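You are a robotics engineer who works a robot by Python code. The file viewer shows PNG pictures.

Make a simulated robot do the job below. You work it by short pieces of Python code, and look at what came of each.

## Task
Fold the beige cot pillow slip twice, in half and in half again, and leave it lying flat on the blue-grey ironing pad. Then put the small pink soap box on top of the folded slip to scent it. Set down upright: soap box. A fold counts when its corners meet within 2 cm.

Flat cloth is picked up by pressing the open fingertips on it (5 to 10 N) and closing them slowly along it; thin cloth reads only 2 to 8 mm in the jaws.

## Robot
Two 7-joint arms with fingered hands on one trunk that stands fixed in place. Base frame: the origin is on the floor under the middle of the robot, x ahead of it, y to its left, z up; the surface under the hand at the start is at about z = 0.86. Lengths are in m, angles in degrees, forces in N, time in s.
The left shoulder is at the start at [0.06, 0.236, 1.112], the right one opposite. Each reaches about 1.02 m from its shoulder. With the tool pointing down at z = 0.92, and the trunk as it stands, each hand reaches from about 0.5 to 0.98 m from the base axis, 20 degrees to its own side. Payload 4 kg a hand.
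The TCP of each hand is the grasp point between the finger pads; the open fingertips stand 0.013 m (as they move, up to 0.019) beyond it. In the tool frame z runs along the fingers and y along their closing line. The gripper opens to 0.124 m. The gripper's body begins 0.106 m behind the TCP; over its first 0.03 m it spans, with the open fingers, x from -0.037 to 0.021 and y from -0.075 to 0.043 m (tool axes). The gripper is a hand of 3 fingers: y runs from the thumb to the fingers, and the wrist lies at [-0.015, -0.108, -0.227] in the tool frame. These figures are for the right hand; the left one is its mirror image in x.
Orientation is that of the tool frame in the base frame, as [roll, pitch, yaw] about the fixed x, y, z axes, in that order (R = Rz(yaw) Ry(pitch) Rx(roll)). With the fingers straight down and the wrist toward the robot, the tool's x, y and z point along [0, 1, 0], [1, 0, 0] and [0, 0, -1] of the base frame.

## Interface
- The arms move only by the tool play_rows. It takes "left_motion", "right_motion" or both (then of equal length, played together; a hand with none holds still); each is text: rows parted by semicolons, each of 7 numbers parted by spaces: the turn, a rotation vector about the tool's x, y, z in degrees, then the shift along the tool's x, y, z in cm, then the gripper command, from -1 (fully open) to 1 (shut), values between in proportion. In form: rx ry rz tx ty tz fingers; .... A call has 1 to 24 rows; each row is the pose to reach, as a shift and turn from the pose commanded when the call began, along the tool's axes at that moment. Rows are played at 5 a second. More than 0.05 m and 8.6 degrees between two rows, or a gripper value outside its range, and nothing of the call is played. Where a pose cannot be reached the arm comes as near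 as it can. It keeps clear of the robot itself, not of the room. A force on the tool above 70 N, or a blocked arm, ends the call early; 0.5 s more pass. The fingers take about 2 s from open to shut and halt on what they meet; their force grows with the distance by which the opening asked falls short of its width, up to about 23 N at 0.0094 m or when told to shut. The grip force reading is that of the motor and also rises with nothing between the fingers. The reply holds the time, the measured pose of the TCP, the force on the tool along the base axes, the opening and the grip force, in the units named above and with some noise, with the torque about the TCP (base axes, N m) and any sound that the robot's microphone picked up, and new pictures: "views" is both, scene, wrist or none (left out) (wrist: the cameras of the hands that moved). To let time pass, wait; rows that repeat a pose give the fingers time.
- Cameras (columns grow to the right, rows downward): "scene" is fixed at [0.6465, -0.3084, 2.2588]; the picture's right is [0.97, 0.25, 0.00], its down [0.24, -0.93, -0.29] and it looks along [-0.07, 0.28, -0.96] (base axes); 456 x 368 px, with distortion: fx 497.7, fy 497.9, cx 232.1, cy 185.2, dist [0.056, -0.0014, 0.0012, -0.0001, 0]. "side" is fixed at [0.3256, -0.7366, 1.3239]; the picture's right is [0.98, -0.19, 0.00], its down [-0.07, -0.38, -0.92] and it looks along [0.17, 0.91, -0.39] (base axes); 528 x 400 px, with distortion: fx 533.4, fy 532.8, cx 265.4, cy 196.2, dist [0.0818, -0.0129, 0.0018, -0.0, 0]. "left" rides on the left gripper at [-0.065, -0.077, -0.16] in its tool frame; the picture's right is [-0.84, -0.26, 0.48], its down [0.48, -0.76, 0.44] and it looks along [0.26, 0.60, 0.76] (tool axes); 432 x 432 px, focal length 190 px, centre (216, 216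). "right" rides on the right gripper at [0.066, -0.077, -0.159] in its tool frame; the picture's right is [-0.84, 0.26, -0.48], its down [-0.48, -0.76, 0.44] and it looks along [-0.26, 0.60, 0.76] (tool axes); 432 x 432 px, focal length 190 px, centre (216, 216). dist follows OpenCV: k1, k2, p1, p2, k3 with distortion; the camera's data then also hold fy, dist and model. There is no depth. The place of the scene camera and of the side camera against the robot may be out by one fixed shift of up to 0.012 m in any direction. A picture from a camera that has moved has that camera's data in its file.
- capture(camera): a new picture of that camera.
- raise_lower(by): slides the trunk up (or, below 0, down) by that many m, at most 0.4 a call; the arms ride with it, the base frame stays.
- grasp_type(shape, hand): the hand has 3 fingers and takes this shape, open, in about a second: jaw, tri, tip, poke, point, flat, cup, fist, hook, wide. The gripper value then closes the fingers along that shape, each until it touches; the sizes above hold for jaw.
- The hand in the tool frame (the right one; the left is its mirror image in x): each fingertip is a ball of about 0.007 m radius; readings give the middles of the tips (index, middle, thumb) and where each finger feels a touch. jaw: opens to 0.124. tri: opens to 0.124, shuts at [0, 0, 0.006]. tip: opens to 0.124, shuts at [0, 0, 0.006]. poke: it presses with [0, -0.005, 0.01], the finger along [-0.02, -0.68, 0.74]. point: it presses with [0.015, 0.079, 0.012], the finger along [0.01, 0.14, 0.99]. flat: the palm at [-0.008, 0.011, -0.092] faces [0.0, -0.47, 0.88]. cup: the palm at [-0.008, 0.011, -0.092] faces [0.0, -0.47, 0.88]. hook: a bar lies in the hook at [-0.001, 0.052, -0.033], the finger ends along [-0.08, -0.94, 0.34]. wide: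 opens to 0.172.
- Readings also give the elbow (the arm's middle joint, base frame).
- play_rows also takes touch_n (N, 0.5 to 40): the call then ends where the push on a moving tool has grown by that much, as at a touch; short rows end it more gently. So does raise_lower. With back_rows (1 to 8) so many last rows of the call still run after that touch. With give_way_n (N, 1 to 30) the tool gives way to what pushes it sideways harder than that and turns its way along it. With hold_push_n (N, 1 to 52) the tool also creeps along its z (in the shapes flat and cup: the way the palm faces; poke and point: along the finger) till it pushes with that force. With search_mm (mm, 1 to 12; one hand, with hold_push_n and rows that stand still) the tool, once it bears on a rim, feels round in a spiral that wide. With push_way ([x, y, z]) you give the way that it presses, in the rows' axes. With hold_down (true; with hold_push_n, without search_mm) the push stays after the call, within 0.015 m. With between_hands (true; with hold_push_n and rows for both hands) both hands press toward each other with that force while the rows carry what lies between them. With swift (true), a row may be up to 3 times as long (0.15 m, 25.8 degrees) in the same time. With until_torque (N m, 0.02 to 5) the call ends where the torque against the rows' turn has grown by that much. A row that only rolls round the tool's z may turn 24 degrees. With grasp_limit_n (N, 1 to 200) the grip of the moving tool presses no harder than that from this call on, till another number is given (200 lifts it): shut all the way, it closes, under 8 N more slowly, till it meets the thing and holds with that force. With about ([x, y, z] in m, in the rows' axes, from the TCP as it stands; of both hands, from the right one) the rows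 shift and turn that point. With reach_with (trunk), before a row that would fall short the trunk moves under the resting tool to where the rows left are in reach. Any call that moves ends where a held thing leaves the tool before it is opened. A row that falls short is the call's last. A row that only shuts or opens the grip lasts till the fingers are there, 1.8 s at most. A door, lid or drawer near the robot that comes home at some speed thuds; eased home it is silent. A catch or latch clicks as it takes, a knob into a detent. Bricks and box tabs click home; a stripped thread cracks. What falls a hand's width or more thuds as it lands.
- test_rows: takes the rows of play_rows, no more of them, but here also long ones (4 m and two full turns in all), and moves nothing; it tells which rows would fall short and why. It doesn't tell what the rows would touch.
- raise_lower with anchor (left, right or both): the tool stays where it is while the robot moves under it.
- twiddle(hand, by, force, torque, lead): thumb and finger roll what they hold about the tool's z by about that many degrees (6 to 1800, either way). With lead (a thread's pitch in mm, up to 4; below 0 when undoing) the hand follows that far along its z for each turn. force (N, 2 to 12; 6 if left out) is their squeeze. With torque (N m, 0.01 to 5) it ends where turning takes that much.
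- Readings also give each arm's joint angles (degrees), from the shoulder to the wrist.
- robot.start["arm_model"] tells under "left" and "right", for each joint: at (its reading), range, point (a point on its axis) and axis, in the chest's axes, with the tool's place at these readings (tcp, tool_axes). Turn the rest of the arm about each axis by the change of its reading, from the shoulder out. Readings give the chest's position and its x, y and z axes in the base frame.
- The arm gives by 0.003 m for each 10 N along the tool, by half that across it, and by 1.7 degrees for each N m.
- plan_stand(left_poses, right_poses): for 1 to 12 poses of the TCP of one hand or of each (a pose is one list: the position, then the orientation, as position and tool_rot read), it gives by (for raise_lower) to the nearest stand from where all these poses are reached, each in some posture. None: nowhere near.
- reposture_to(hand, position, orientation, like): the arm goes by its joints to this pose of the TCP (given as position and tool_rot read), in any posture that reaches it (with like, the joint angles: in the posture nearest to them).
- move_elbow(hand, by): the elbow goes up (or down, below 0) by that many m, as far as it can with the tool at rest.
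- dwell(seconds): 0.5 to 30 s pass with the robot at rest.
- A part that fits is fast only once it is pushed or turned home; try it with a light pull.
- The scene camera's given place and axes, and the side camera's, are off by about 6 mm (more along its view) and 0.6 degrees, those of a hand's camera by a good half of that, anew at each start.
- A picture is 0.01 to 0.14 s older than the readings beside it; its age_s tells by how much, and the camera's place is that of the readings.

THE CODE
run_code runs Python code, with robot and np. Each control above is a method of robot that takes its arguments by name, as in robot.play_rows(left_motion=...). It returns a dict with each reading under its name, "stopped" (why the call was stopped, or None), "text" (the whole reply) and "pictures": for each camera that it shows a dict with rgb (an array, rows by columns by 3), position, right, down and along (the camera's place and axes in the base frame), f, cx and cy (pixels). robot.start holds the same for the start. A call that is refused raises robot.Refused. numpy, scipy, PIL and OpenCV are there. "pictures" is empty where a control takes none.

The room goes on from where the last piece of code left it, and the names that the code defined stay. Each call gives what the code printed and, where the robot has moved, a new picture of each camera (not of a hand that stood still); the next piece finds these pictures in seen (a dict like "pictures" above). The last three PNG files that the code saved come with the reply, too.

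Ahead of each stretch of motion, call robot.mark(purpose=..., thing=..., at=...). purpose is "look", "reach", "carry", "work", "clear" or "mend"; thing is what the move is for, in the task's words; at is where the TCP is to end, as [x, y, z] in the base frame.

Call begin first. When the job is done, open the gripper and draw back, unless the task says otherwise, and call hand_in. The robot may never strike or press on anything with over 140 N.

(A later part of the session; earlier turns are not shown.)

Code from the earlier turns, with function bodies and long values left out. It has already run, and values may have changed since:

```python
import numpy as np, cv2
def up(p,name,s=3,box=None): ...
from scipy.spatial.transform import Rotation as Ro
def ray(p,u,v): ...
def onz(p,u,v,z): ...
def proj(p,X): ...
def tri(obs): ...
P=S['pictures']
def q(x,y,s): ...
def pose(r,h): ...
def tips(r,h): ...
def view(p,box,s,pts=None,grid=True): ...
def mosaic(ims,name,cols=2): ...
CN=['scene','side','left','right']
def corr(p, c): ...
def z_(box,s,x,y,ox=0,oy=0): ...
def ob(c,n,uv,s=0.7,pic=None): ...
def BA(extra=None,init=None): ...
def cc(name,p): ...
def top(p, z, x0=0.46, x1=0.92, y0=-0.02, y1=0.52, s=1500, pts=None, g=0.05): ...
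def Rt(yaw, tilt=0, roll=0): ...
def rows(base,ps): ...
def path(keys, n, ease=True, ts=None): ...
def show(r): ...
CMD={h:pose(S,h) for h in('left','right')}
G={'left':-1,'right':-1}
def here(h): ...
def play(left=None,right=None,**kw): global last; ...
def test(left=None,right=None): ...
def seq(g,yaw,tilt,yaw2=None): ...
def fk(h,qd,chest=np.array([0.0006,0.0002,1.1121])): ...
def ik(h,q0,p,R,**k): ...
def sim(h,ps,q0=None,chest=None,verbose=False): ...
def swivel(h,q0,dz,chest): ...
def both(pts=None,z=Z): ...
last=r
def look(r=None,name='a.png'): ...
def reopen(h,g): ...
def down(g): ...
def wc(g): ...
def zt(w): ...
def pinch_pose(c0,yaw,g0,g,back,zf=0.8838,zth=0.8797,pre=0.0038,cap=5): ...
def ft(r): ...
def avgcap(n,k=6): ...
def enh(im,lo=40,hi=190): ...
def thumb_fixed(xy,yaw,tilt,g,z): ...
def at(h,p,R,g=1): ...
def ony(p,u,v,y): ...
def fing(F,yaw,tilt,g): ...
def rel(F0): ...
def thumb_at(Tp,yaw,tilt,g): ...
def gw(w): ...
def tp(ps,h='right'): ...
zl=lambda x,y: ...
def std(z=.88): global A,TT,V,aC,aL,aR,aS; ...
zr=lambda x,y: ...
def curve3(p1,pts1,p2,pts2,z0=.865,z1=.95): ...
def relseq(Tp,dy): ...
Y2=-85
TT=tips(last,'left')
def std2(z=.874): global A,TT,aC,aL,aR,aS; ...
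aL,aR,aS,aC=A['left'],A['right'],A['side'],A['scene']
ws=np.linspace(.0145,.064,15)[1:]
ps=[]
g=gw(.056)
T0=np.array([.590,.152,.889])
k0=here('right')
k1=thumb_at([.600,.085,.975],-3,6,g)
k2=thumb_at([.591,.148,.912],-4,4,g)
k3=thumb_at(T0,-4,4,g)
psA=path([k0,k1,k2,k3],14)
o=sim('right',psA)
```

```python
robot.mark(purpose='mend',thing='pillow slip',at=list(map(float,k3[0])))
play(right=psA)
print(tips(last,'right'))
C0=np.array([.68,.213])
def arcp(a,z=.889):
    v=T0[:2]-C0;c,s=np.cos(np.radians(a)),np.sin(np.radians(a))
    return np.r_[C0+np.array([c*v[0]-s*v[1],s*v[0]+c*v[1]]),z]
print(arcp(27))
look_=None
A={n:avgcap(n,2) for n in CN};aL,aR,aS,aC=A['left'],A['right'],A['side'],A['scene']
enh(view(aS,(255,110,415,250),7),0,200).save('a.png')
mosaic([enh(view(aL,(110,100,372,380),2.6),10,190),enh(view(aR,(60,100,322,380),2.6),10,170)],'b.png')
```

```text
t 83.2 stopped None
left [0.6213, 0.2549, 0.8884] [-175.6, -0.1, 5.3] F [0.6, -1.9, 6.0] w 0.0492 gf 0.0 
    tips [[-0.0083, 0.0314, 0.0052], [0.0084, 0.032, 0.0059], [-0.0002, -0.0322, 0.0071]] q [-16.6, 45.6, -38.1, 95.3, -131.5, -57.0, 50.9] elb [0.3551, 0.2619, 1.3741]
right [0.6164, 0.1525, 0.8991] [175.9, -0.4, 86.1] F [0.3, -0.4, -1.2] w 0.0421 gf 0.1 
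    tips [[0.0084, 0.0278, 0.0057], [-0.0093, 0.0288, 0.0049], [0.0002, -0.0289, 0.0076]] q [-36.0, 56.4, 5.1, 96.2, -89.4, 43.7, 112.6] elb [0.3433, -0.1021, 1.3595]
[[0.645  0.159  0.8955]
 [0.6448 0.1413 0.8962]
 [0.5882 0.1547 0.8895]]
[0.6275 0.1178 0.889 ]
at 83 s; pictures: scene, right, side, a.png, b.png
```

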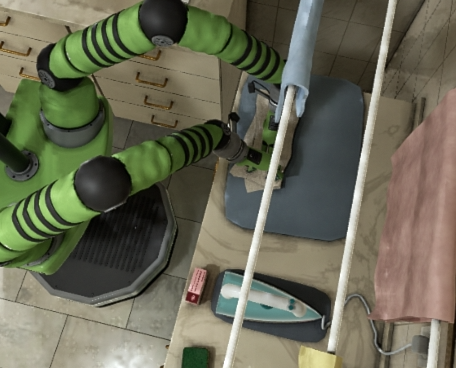

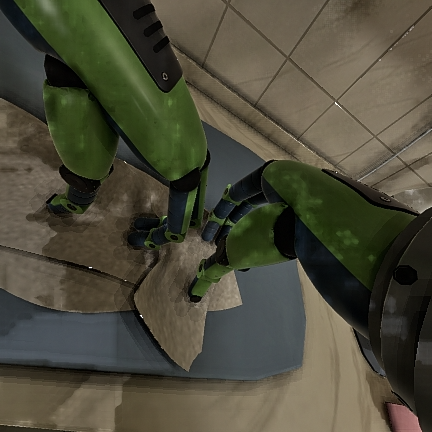

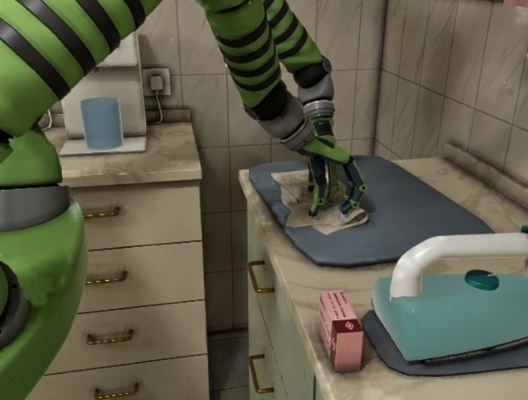

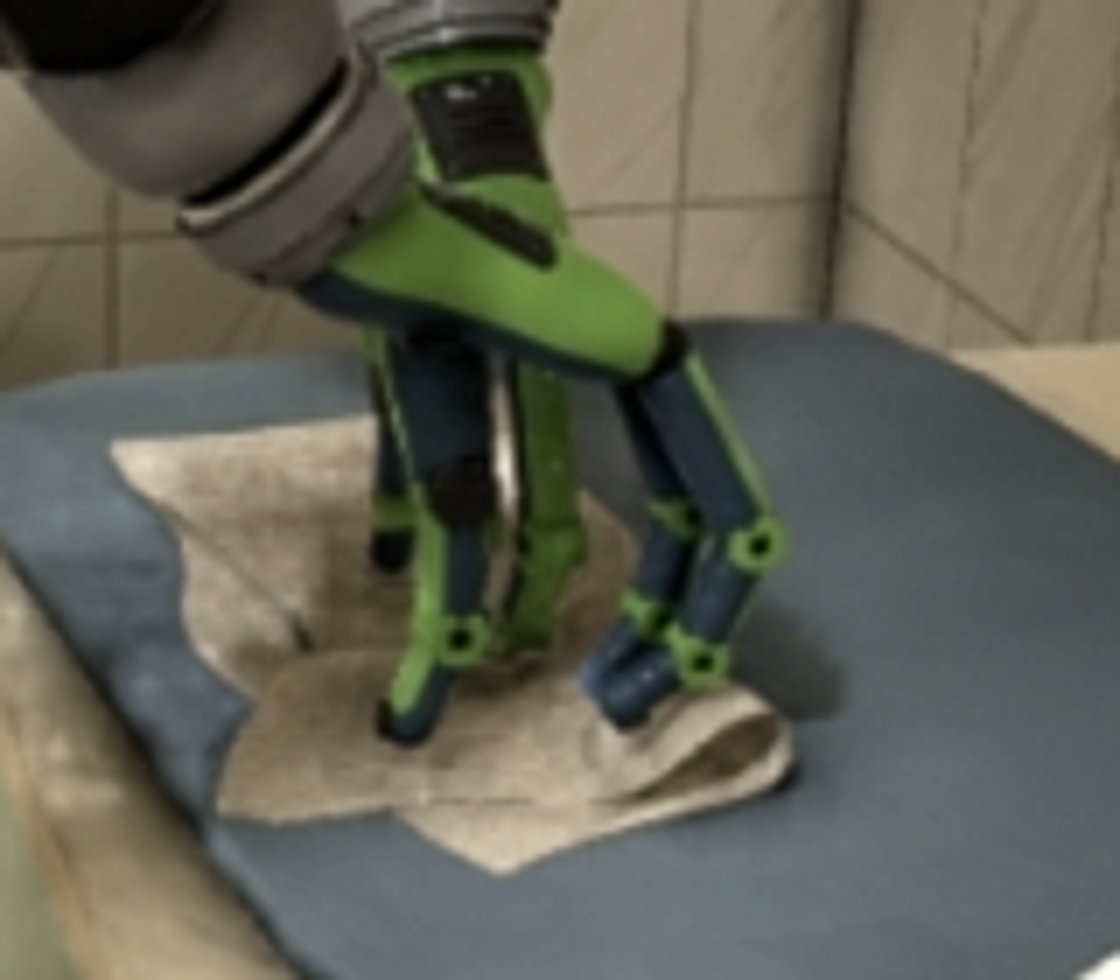

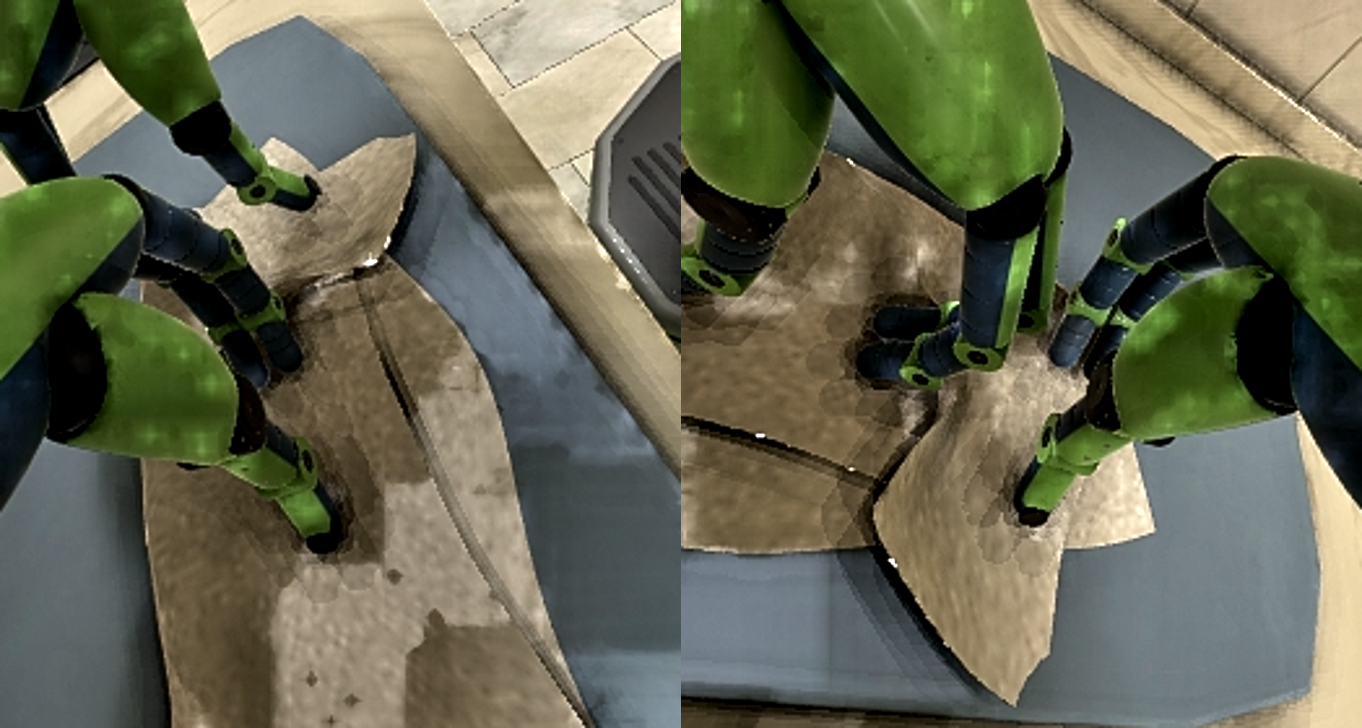

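```python
ps=[thumb_at(arcp(0,.8845),-4,4,g)]*3
for a in np.linspace(0,27,13)[1:]:
    ps.append(thumb_at(arcp(a,.8845)+np.array([.004,-.001,0])*(a/27)**2,-4+a*.9,4,g))
print(tp(ps[-1]).round(4))
robot.mark(purpose='mend',thing='pillow slip',at=list(map(float,ps[-1][0])))
play(right=ps,hold_push_n=3)
print(tips(last,'right'))
def std3(z=.876,bx=(.50,.76,.04,.48)):
    global A,aL,aR,aS,aC,TT
    A={n:avgcap(n,2) for n in CN};aL,aR,aS,aC=A['left'],A['right'],A['side'],A['scene']
    TT=np.vstack([tips(last,'left'),tips(last,'right')])
    enh(view(aS,(255,110,415,250),7),0,200).save('a.png')
    mosaic([enh(view(aL,(110,100,372,380),2.6),10,190),enh(view(aR,(60,100,322,380),2.6),10,170)],'b.png')
    enh(top(aC,z,*bx,3000,list(TT),.02),10,190).save('c.png')
std3()
```

```text
[[0.681  0.1436 0.8904]
 [0.6869 0.1277 0.8904]
 [0.6315 0.1168 0.8845]]
t 86.6 stopped None
left [0.6211, 0.255, 0.8881] [-175.5, -0.1, 5.3] F [0.1, -1.9, 6.0] w 0.0496 gf 0.0 
    tips [[-0.0083, 0.0314, 0.0052], [0.0084, 0.032, 0.0059], [-0.0002, -0.0322, 0.0071]] q [-16.5, 45.6, -38.2, 95.3, -131.5, -57.0, 50.9] elb [0.3551, 0.2619, 1.3741]
right [0.6552, 0.1292, 0.8901] [176.2, -0.4, 110.1] F [-1.0, 0.1, 2.4] w 0.0427 gf 0.0 
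    tips [[0.008, 0.0276, 0.0053], [-0.0083, 0.0284, 0.0052], [0.0002, -0.0295, 0.0068]] q [-27.8, 54.7, 3.9, 96.1, -99.7, 23.2, 95.8] elb [0.3632, -0.1508, 1.3532]
[[0.6786 0.1463 0.8867]
 [0.685  0.1313 0.8867]
 [0.6279 0.1195 0.8814]]
at 87 s; pictures: scene, right, side, a.png, b.png, c.png
```

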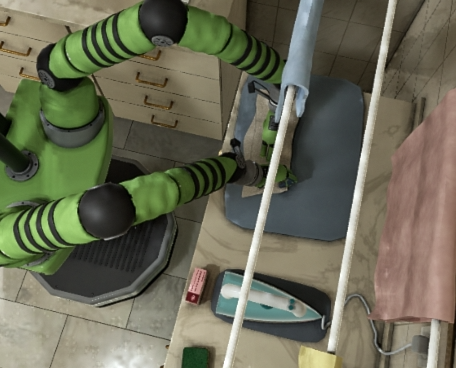

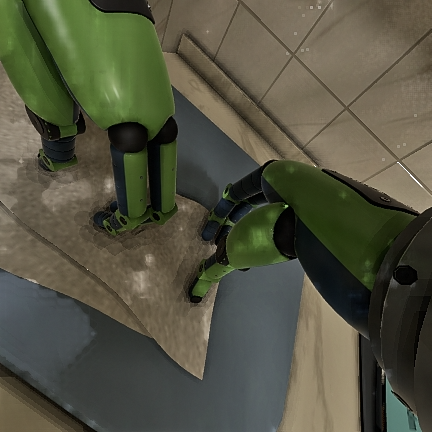

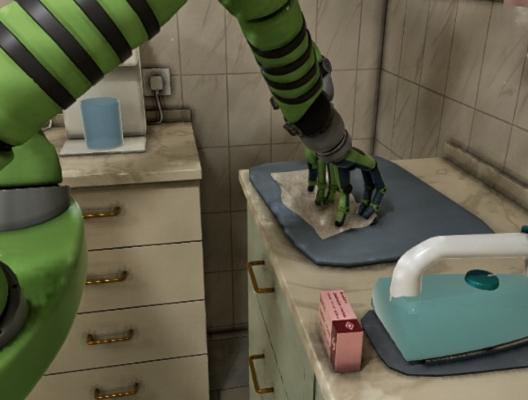

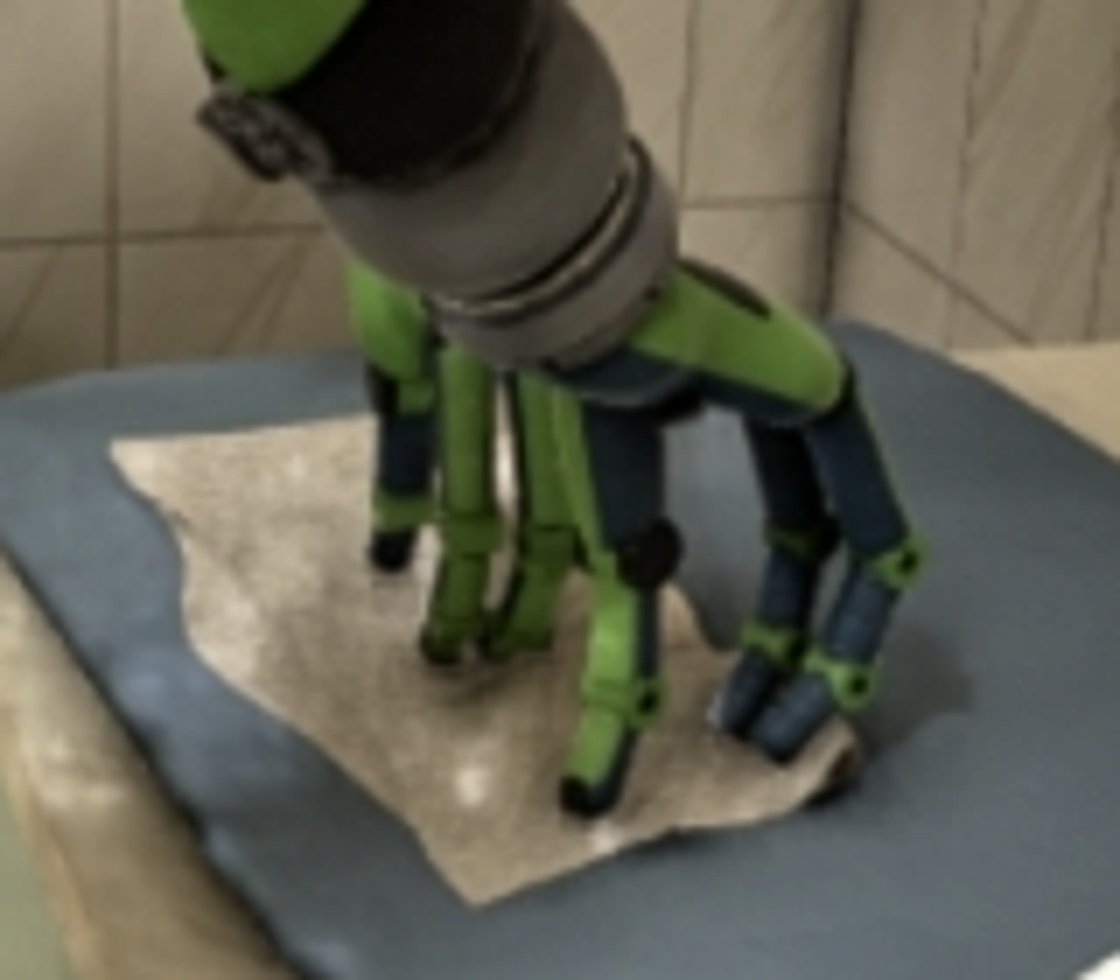

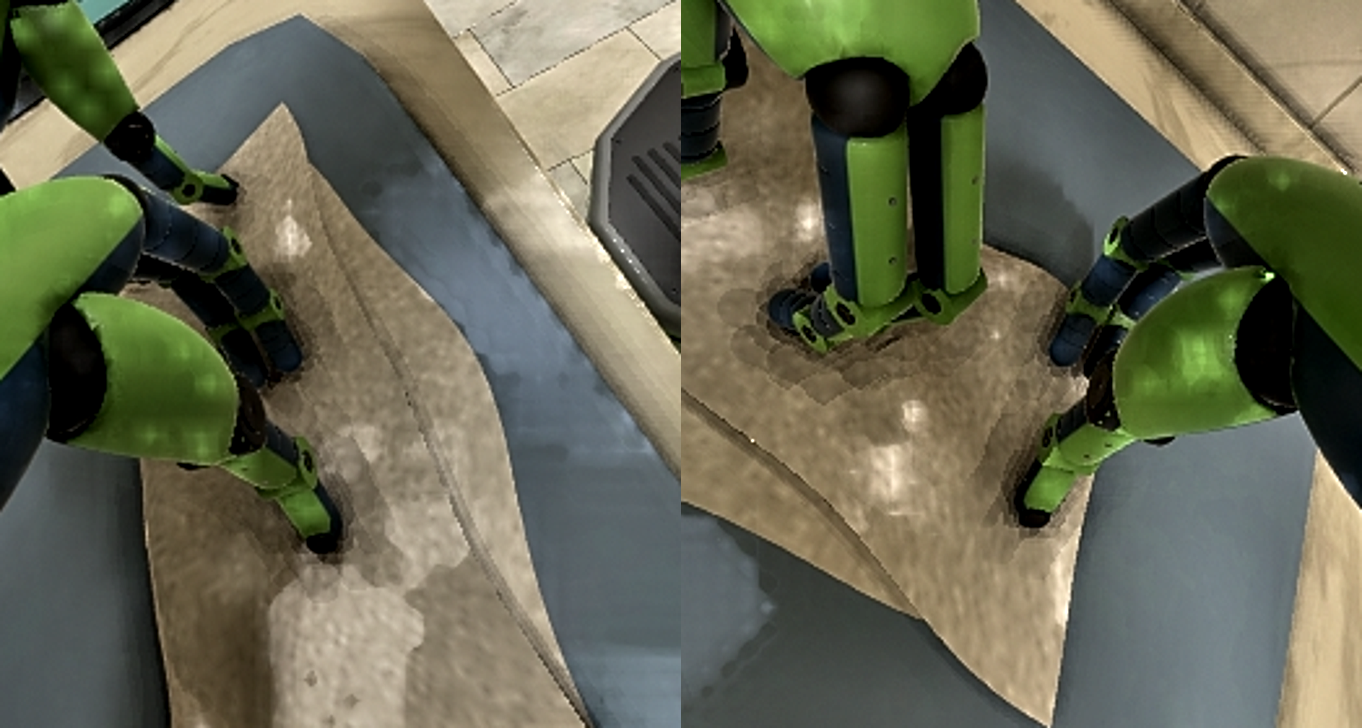

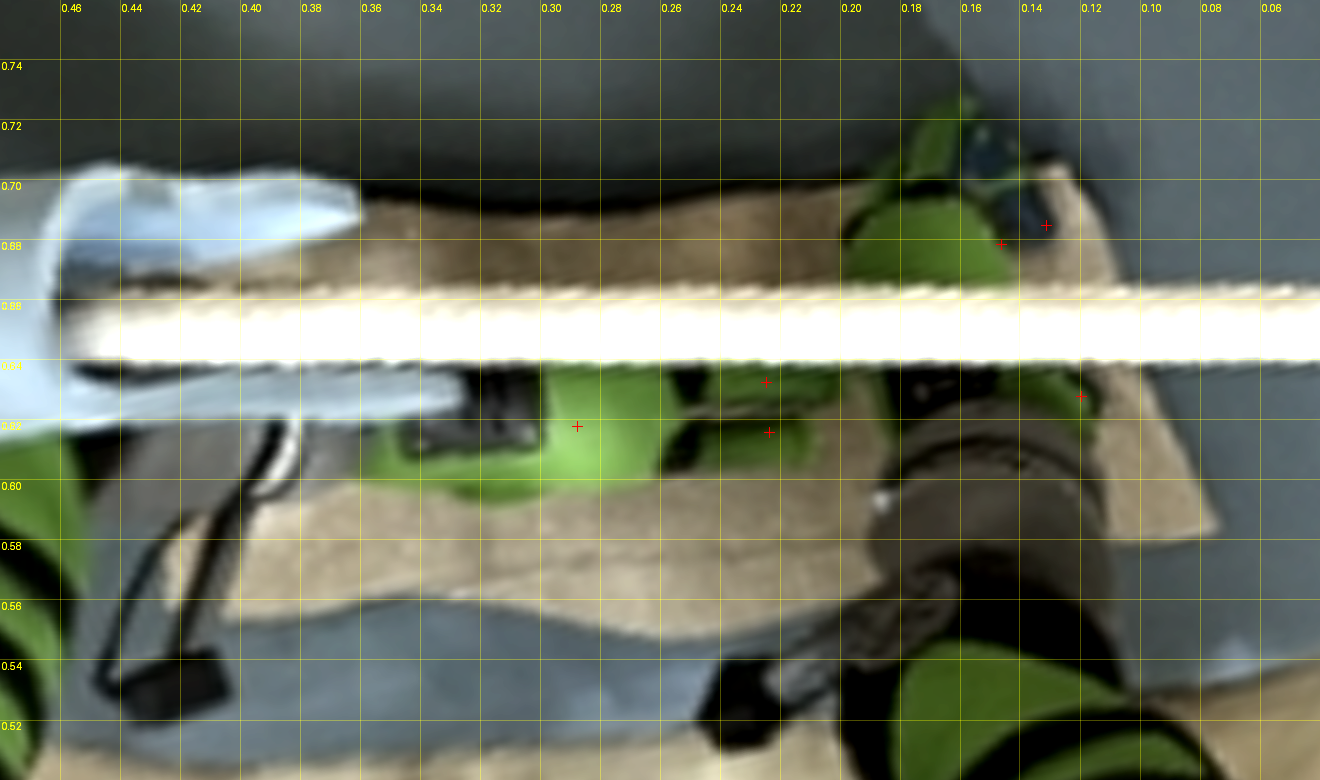

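```python
print(type(P),P.keys() if hasattr(P,'keys') else None)
p0=cc('scene',robot.start['pictures']['scene'])
enh(top(p0,.873,.48,.88,.02,.50,2400,None,.02),10,200).save('a.png')
enh(top(aC,.875,.52,.62,.36,.46,8000,None,.01),10,200).save('b.png')
im=[enh(top(aR,.875,.54,.72,.05,.25,3500,None,.01),10,170),enh(top(aL,.875,.54,.72,.05,.25,3500,None,.01),10,190)]
mosaic(im,'c.png')
```

```text
<class 'dict'> dict_keys(['scene', 'right', 'left', 'side'])
at 87 s; pictures: a.png, b.png, c.png
```

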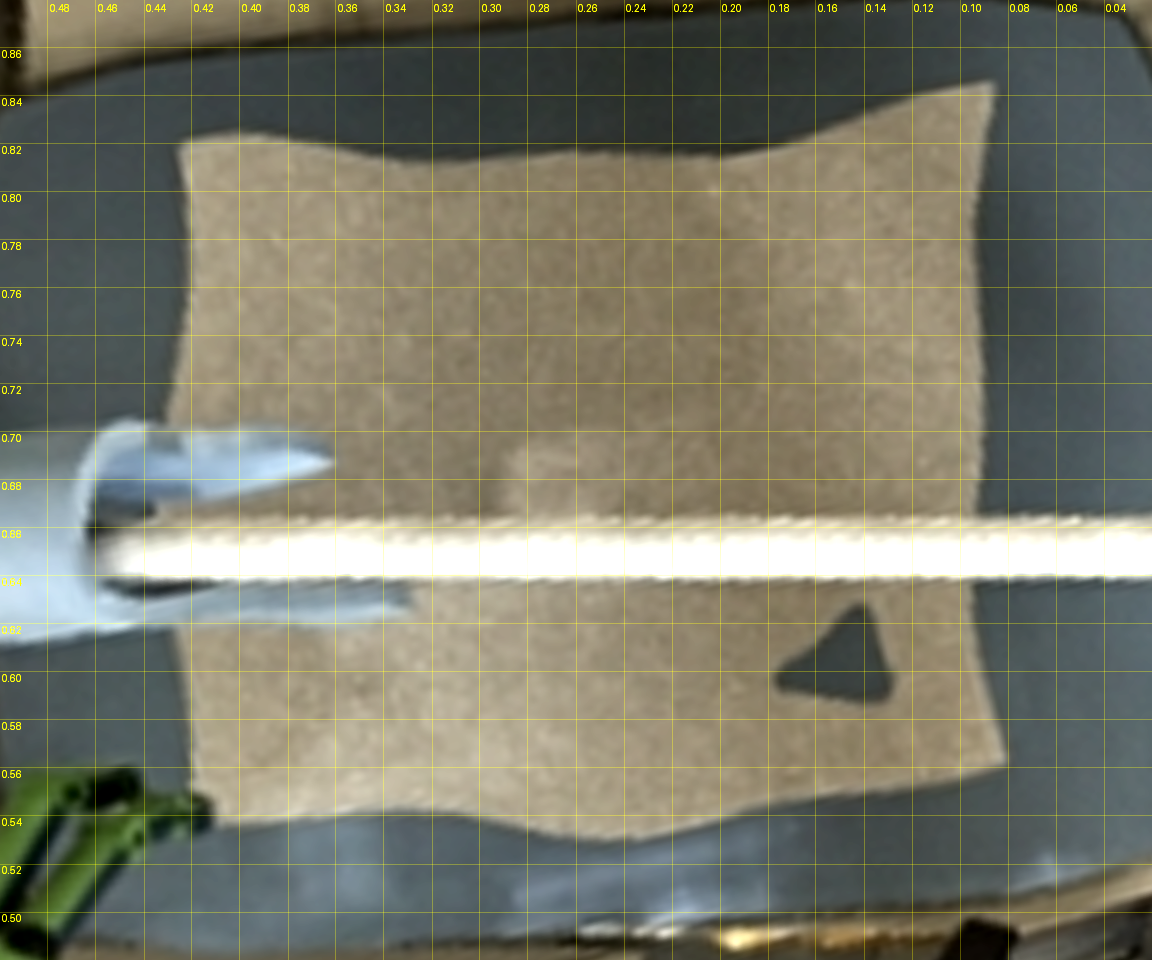

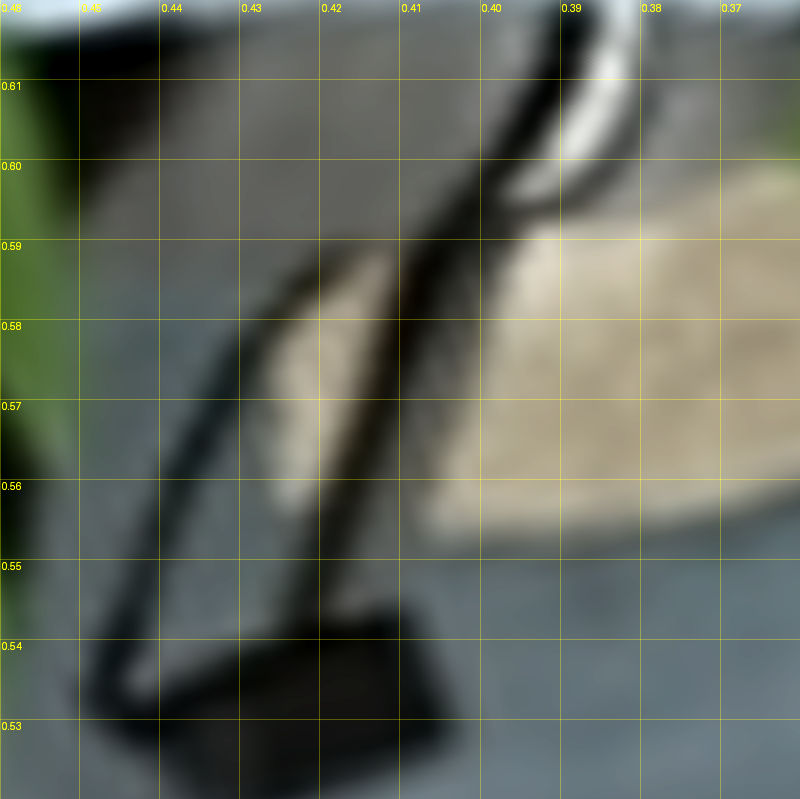

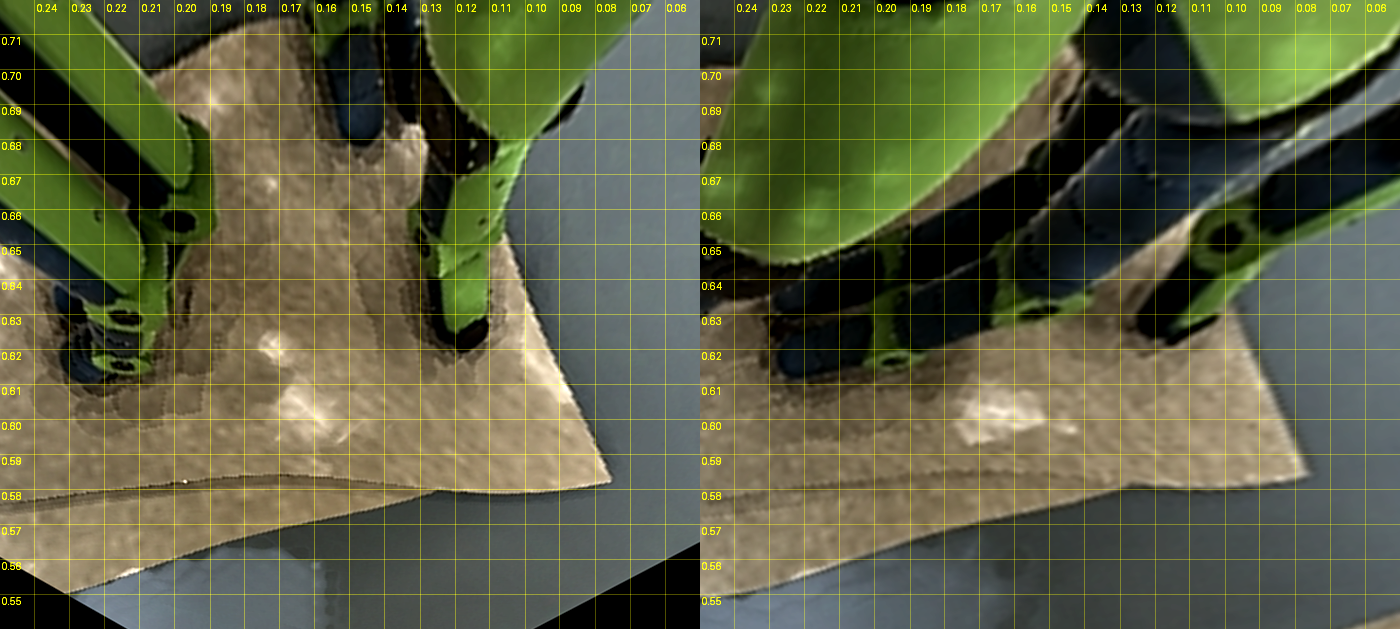

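```python
YA,YB=95.5,-84.5
g2=gw(.063)
cA=np.array([.5775,.251]);cB=np.array([.681,.261])
L0,R0_=here('left'),here('right')
print(L0[0],R0_[0])
hovL=(np.r_[cB,.912],Rt(YB,-1),g2)
hovR=(np.r_[cA,.905],Rt(YA,-2.5,-6),g2)
N=14
psL=path([L0,(L0[0]+[.002,0,.018],L0[1],g2),(np.r_[cB-[.012,0],.916],Rt(YB,-2),g2),hovL],9,ts=[0,.3,.75,1]);psL+= [hovL]*(N-9)
psR=path([R0_,(R0_[0]+[-.003,-.002,.022],Rt(24,4),R0_[2]),(np.array([.605,.150,.925]),Rt(62,2,-2),g2),(np.array([.581,.225,.915]),Rt(90,-2,-5),g2),hovR],N,ts=[0,.17,.52,.85,1])
def steps(k0,ps):
    q=[k0]+ps
    return max(np.linalg.norm(a[0]-b[0]) for a,b in zip(q,q[1:])).round(4),max(np.degrees(Ro.from_matrix(a[1].T@b[1]).magnitude()) for a,b in zip(q,q[1:])).round(1)
print(steps(L0,psL),steps(R0_,psR))
test(left=psL,right=psR)
# whole sequence
hA=np.array([np.cos(np.radians(YA)),np.sin(np.radians(YA)),0])
def both(s,z,dx=0,tA=-11,tB=0,g=1):
    o=hA*s+[dx,0,0]
    return (np.r_[cB,z]+o,Rt(YB,tB),g),(np.r_[cA,z]+o,Rt(YA,tA,-6),g)
seq=[(hovL,hovR),both(0,.887,0,-2.5,-1),both(-.024,.887),both(-.06,.95),both(-.17,1.06),both(-.08,1.01,0,-15,20),both(.04,.895,0,-20,46),both(.08,.93,0,-20,46)]
test(left=[psL[4]]+[s[0] for s in seq],right=[psR[4]]+[s[1] for s in seq])
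fl=psL+sum([path([a[0],b[0]],5,ease=False) for a,b in zip(seq,seq[1:])],[])
fr=psR+sum([path([a[1],b[1]],5,ease=False) for a,b in zip(seq,seq[1:])],[])
oL=sim('left',fl);oR=sim('right',fr)
for i in list(range(3,N,5))+list(range(N+4,len(fl),5)):
    print(np.round(fl[i][0],2),np.round(oL[i][0]),oL[i][1].round(2),oL[i][2].round(2),'|',np.round(oR[i][0]),oR[i][1].round(2),oR[i][2].round(2))
print([j['range'] for j in robot.start['arm_model']['right']['joints']] if 'joints' in robot.start['arm_model']['right'] else robot.start['arm_model']['right'].keys())
```

```text
[0.622  0.2552 0.8868] [0.6552 0.1292 0.8901]
(np.float64(0.0191), np.float64(0.9)) (np.float64(0.0239), np.float64(10.3))
every row is in reach
left fingertips at the last pose, as now bent (base frame): [[0.676, 0.229, 0.905], [0.693, 0.23, 0.905], [0.677, 0.294, 0.905]]
right fingertips at the last pose, as now bent (base frame): [[0.568, 0.277, 0.897], [0.585, 0.279, 0.898], [0.582, 0.221, 0.898]]
every row is in reach
left fingertips at the last pose, as now bent (base frame): [[0.667, 0.314, 0.949], [0.684, 0.316, 0.949], [0.671, 0.359, 0.9]]
right fingertips at the last pose, as now bent (base frame): [[0.56, 0.353, 0.914], [0.577, 0.356, 0.916], [0.574, 0.3, 0.932]]
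[0.63 0.26 0.91] [ -17.   45.  -39.   92. -133.  -60.   53.] [0.36 0.26 1.38] [0.64 0.35 1.14] | [-26.  52.   5.  97. -93.  17.  80.] [ 0.36 -0.17  1.37] [0.55 0.05 1.13]
[0.68 0.26 0.91] [ -12.   51.  -37.   80. -131.  -67.   56.] [0.39 0.27 1.34] [0.69 0.37 1.14] | [ -3.  63.  43.  91. -63.  30.  -4.] [ 0.43 -0.24  1.27] [0.56 0.08 1.15]
[0.68 0.26 0.91] [ -12.   51.  -37.   80. -131.  -67.   56.] [0.39 0.27 1.34] [0.69 0.37 1.14] | [ -7.  75.  51.  78. -59.  43. -29.] [ 0.44 -0.19  1.21] [0.58 0.15 1.14]
[0.68 0.26 0.89] [ -11.   53.  -36.   80. -130.  -65.   54.] [0.39 0.27 1.33] [0.69 0.37 1.12] | [ -7.  77.  50.  78. -60.  41. -29.] [ 0.45 -0.19  1.2 ] [0.58 0.15 1.12]
[0.68 0.24 0.89] [ -12.   53.  -35.   81. -129.  -64.   55.] [0.39 0.26 1.33] [0.69 0.35 1.11] | [-10.  75.  47.  76. -60.  48. -28.] [ 0.44 -0.17  1.22] [0.58 0.16 1.13]
[0.69 0.2  0.95] [ -18.   49.  -37.   80. -131.  -66.   62.] [0.37 0.25 1.36] [0.69 0.31 1.18] | [ -6.  68.  51.  80. -57.  52. -29.] [ 0.43 -0.21  1.25] [0.58 0.13 1.19]
[0.7  0.09 1.06] [ -29.   47.  -38.   73. -133.  -70.   79.] [0.34 0.2  1.39] [0.7  0.2  1.29] | [  5.  56.  59.  85. -49.  61. -36.] [ 0.4  -0.3   1.31] [0.59 0.02 1.3 ]
[0.69 0.18 1.01] [ -10.   45.  -30.   79. -120.  -77.   57.] [0.36 0.29 1.36] [0.69 0.36 1.19] | [ -8.  64.  52.  77. -54.  61. -31.] [ 0.42 -0.21  1.28] [0.58 0.13 1.26]
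[0.68 0.3  0.9 ] [  18.   63.  -21.   64. -109. -100.   42.] [0.41 0.41 1.21] [0.67 0.54 0.98] | [-24.  82.  45.  57. -59.  61. -29.] [ 0.41 -0.07  1.2 ] [0.57 0.27 1.15]
[0.67 0.34 0.93] [  20.   61.  -22.   61. -110. -104.   46.] [0.4  0.42 1.22] [0.67 0.58 1.01] | [-31.  85.  47.  44. -57.  67. -32.] [ 0.39 -0.02  1.2 ] [0.56 0.31 1.18]
dict_keys(['at', 'range', 'point', 'axis', 'slides', 'tcp', 'tool_axes'])
at 87 s; pictures: scene, side
```

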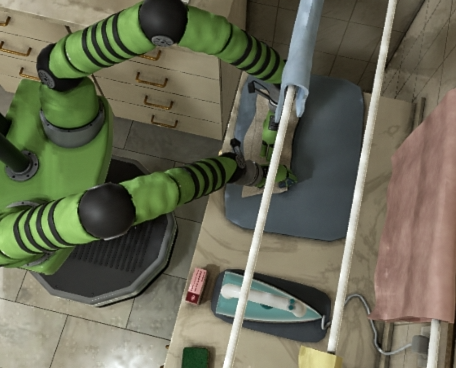

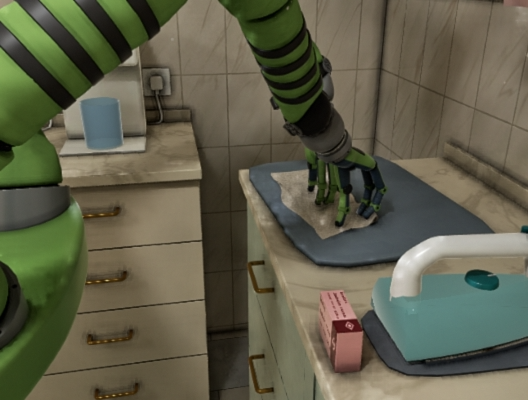

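```python
N=16
psL=path([L0,(L0[0]+[.002,0,.018],L0[1],g2),(np.r_[cB-[.012,0],.916],Rt(YB,-2),g2),hovL],10,ts=[0,.3,.75,1]);psL+= [hovL]*(N-10)
psR=path([R0_,(R0_[0]+[-.003,-.002,.022],Rt(26,4),R0_[2]),(np.array([.605,.150,.925]),Rt(60,2,-2),g2),(np.array([.581,.225,.915]),Rt(88,-2,-5),g2),hovR],N,ts=[0,.13,.5,.85,1])
print(steps(L0,psL),steps(R0_,psR))
robot.mark(purpose='reach',thing='pillow slip',at=list(map(float,hovR[0])))
play(left=psL,right=psR)
std3()
print(TT)
im=[enh(top(aR,.875,.53,.73,.16,.36,3500,list(TT),.01),10,170),enh(top(aL,.875,.53,.73,.16,.36,3500,list(TT),.01),10,190)]
mosaic(im,'b.png')
```

```text
(np.float64(0.0177), np.float64(0.8)) (np.float64(0.0203), np.float64(7.7))
t 90.3 stopped None
left [0.6808, 0.2599, 0.912] [-178.7, -0.1, 5.6] F [-0.1, -0.1, -0.7] w 0.0493 gf 0.0 
    tips [[-0.0083, 0.0314, 0.0052], [0.0084, 0.032, 0.0059], [-0.0002, -0.0322, 0.0071]] q [-12.8, 49.9, -37.6, 81.2, -130.9, -66.0, 56.1] elb [0.3827, 0.2706, 1.3442]
right [0.5788, 0.2498, 0.9041] [-177.5, 6.0, -173.7] F [0.5, 0.9, 0.1] w 0.0483 gf 0.0 
    tips [[0.008, 0.0309, 0.0049], [-0.0088, 0.0312, 0.0055], [-0.0014, -0.0318, 0.0064]] q [-7.0, 74.8, 50.9, 78.5, -58.5, 42.5, -29.5] elb [0.4453, -0.1881, 1.2163]
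[[0.6756 0.228  0.9061]
 [0.6923 0.229  0.9054]
 [0.6775 0.2921 0.9056]
 [0.5682 0.2795 0.8971]
 [0.5848 0.2816 0.8982]
 [0.5842 0.2182 0.8993]]
at 90 s; pictures: scene, right, left, side, a.png, c.png, b.png
```

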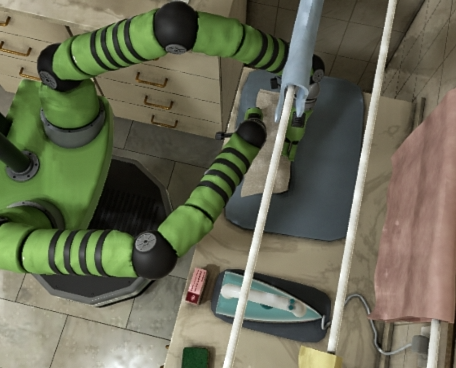

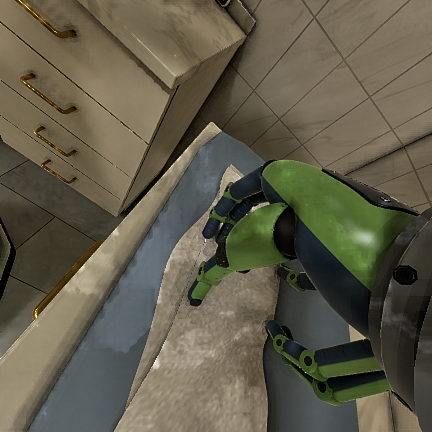

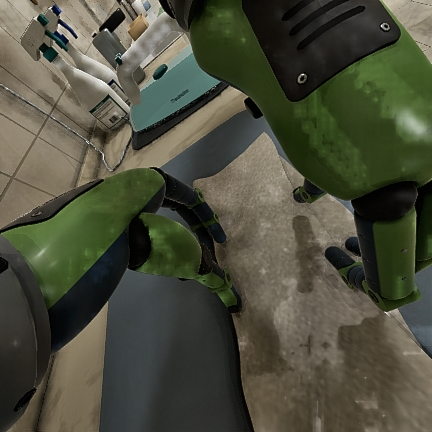

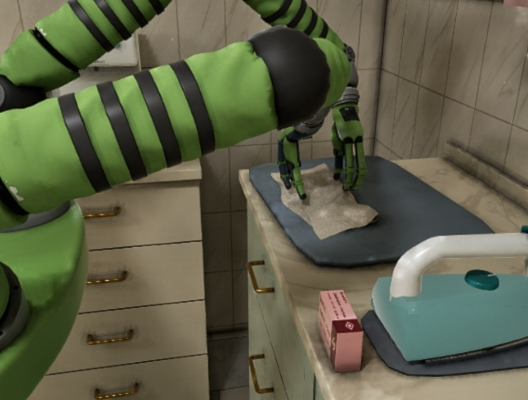

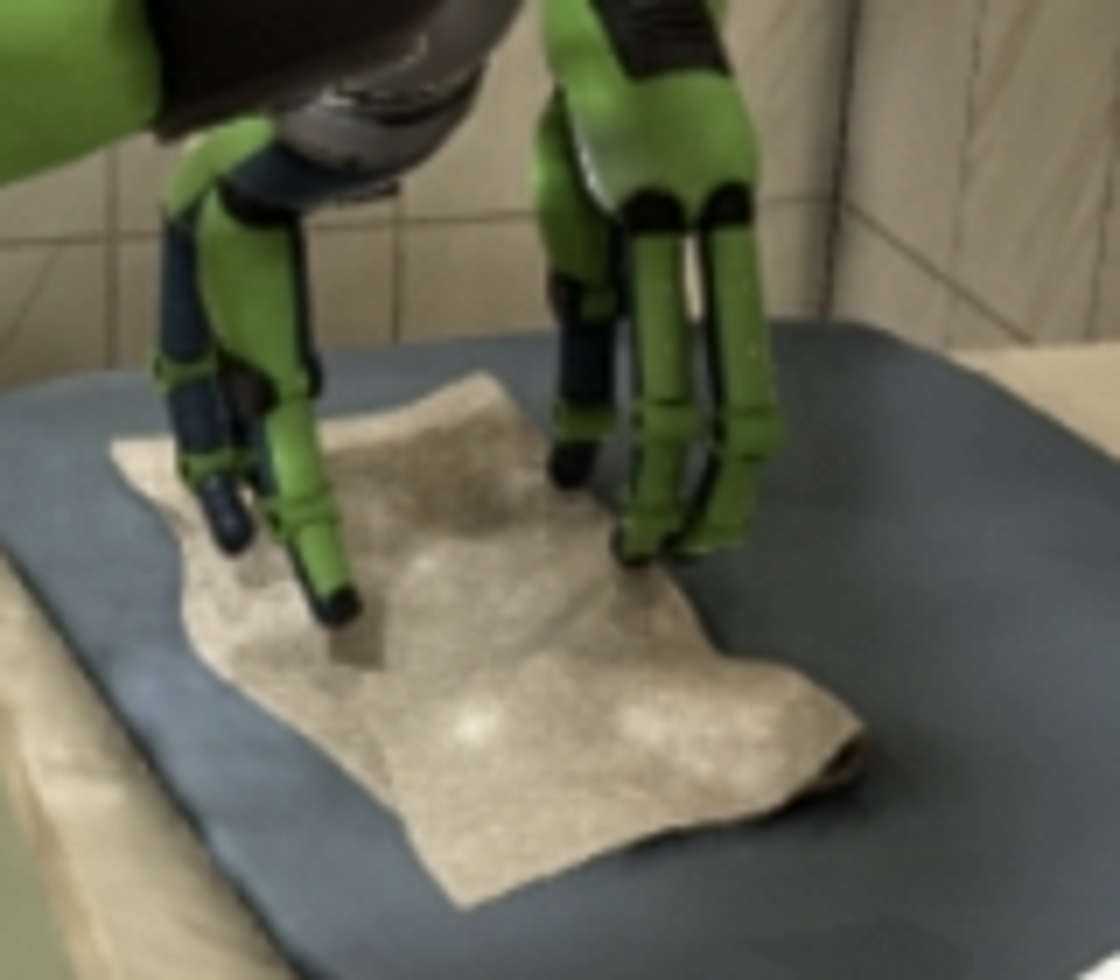

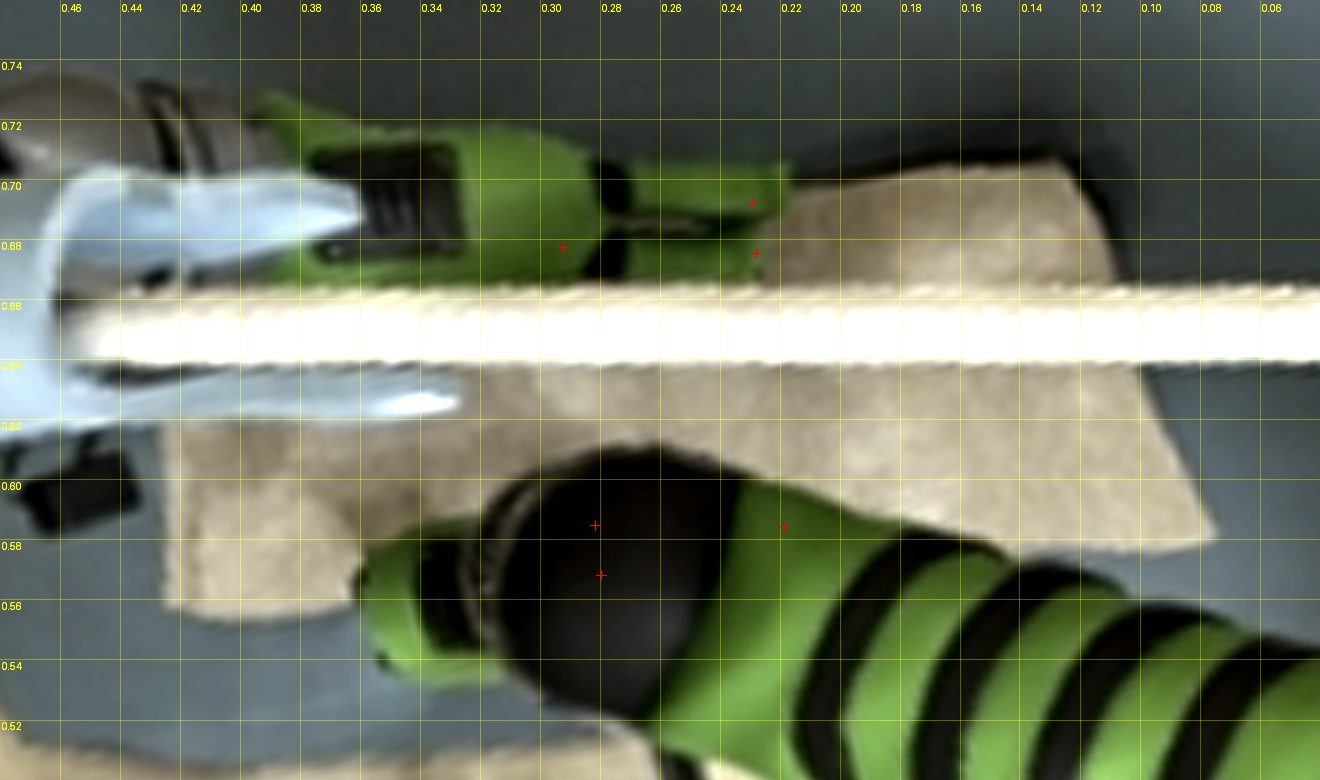

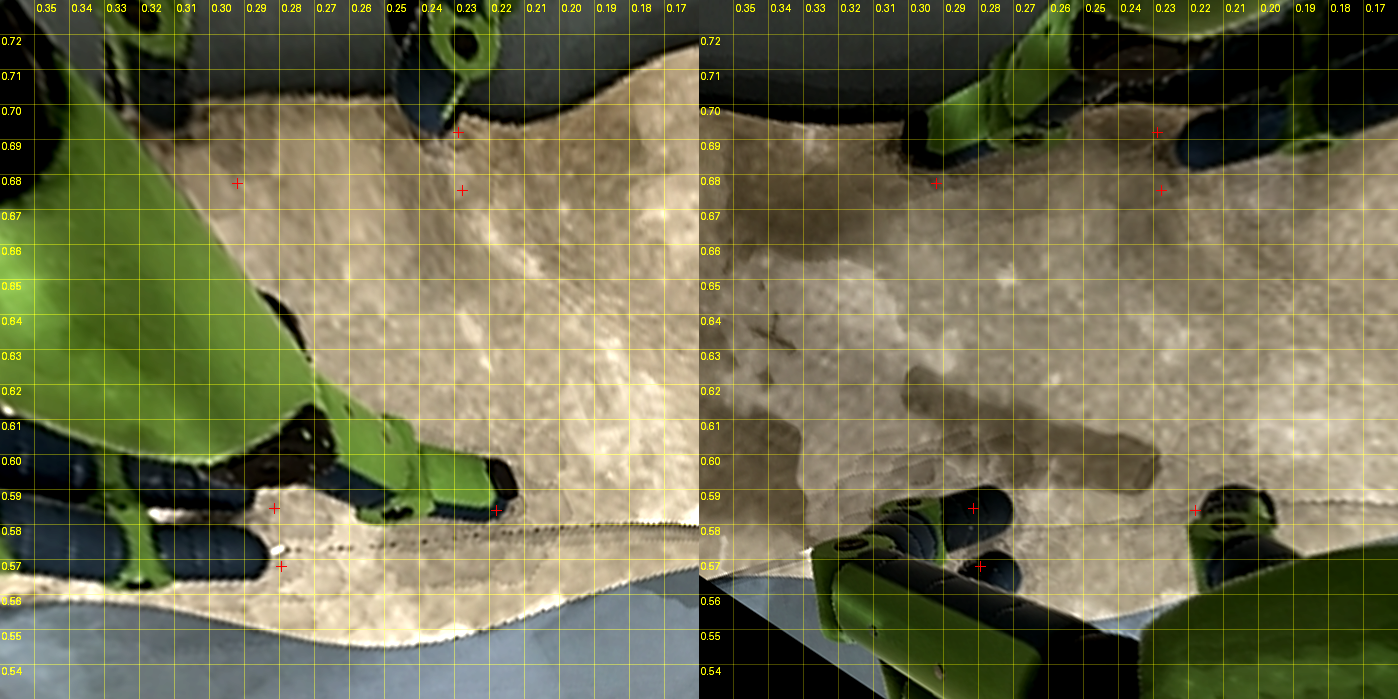

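```python
RO=-9
cA2=cA+[-.005,.0008];cB2=cB+[-.0005,.0008]
dL=(np.r_[cB2,.897],Rt(YB,-1),g2)
dR=(np.r_[cA2,.897],Rt(YA,-2.5,RO),g2)
psL=path([here('left'),dL],3,ease=False)+[dL]*5
psR=path([here('right'),dR],3,ease=False)+[dR]*5
robot.mark(purpose='reach',thing='pillow slip',at=[float(cA2[0]),float(cA2[1]),.887])
r=play(left=psL,right=psR,hold_push_n=5)
print(r['text'])
std3()
print(TT)
im=[enh(view(aR,(130,170,330,400),3.5),10,170),enh(view(aL,(170,150,400,380),3.5),10,190)]
mosaic(im,'b.png')
```

```text
t 92.2 stopped None
left [0.6797, 0.2627, 0.8866] [-178.6, -0.2, 5.6] F [-0.5, -1.2, 4.2] w 0.049 gf 0.0 
    tips [[-0.0087, 0.0306, 0.005], [0.0084, 0.032, 0.0059], [-0.0002, -0.0322, 0.0071]] q [-11.5, 51.9, -36.8, 81.2, -129.7, -64.5, 54.2] elb [0.3881, 0.2722, 1.332]
right [0.5727, 0.2501, 0.8863] [-177.9, 9.2, -173.8] F [-1.4, -1.2, 4.6] w 0.049 gf 0.1 
    tips [[0.0075, 0.0303, 0.0055], [-0.0088, 0.0312, 0.0055], [-0.0004, -0.0327, 0.0072]] q [-7.3, 73.8, 47.8, 82.3, -62.3, 36.8, -26.3] elb [0.4404, -0.1888, 1.2142]
time_s: 92.2
left_position: [0.6797, 0.2627, 0.8866]
left_tool_rot: [-178.6, -0.2, 5.6]
left_contact_force: [-0.5, -1.2, 4.2]
left_mean force: [-0.13, -0.44, 2.43]
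left_torque: [0.04, 0.02, 0.04]
left_width: 0.049
left_grasp_force: 0.0
left_shape: jaw
left_fingertips: [[-0.0087, 0.0306, 0.005], [0.0084, 0.032, 0.0059], [-0.0002, -0.0322, 0.0071]]
left_joint angles: [-11.5, 51.9, -36.8, 81.2, -129.7, -64.5, 54.2]
left_elbow: [0.3881, 0.2722, 1.332]
right_position: [0.5727, 0.2501, 0.8863]
right_tool_rot: [-177.9, 9.2, -173.8]
right_contact_force: [-1.4, -1.2, 4.6]
right_mean force: [-0.11, 0.18, 3.44]
right_torque: [0.14, 0.08, 0.02]
right_width: 0.049
right_grasp_force: 0.1
right_shape: jaw
right_fingertips: [[0.0075, 0.0303, 0.0055], [-0.0088, 0.0312, 0.0055], [-0.0004, -0.0327, 0.0072]]
right_touch: [[0.0116, 0.0293, 0.0134], -, -]
right_joint angles: [-7.3, 73.8, 47.8, 82.3, -62.3, 36.8, -26.3]
right_elbow: [0.4404, -0.1888, 1.2142]
left joints allow a turn about the tool's z of: [110.0, -60.0]
right joints allow a turn about the tool's z of: [20.0, -80.0]
trunk travel left (down, up): [-0.474, 0.116]
chest position: [0.0026, 0.0004, 1.1099]
chest axes: [[1.0, -0.0001, -0.0023], [0.0001, 1.0, -0.0005], [0.0023, 0.0005, 1.0]]
[[0.674  0.2315 0.8808]
 [0.6912 0.2318 0.8799]
 [0.6764 0.2949 0.8803]
 [0.5631 0.2793 0.8786]
 [0.579  0.2819 0.8812]
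 [0.5776 0.2175 0.8804]]
at 92 s; pictures: scene, right, left, side, a.png, c.png, b.png
```

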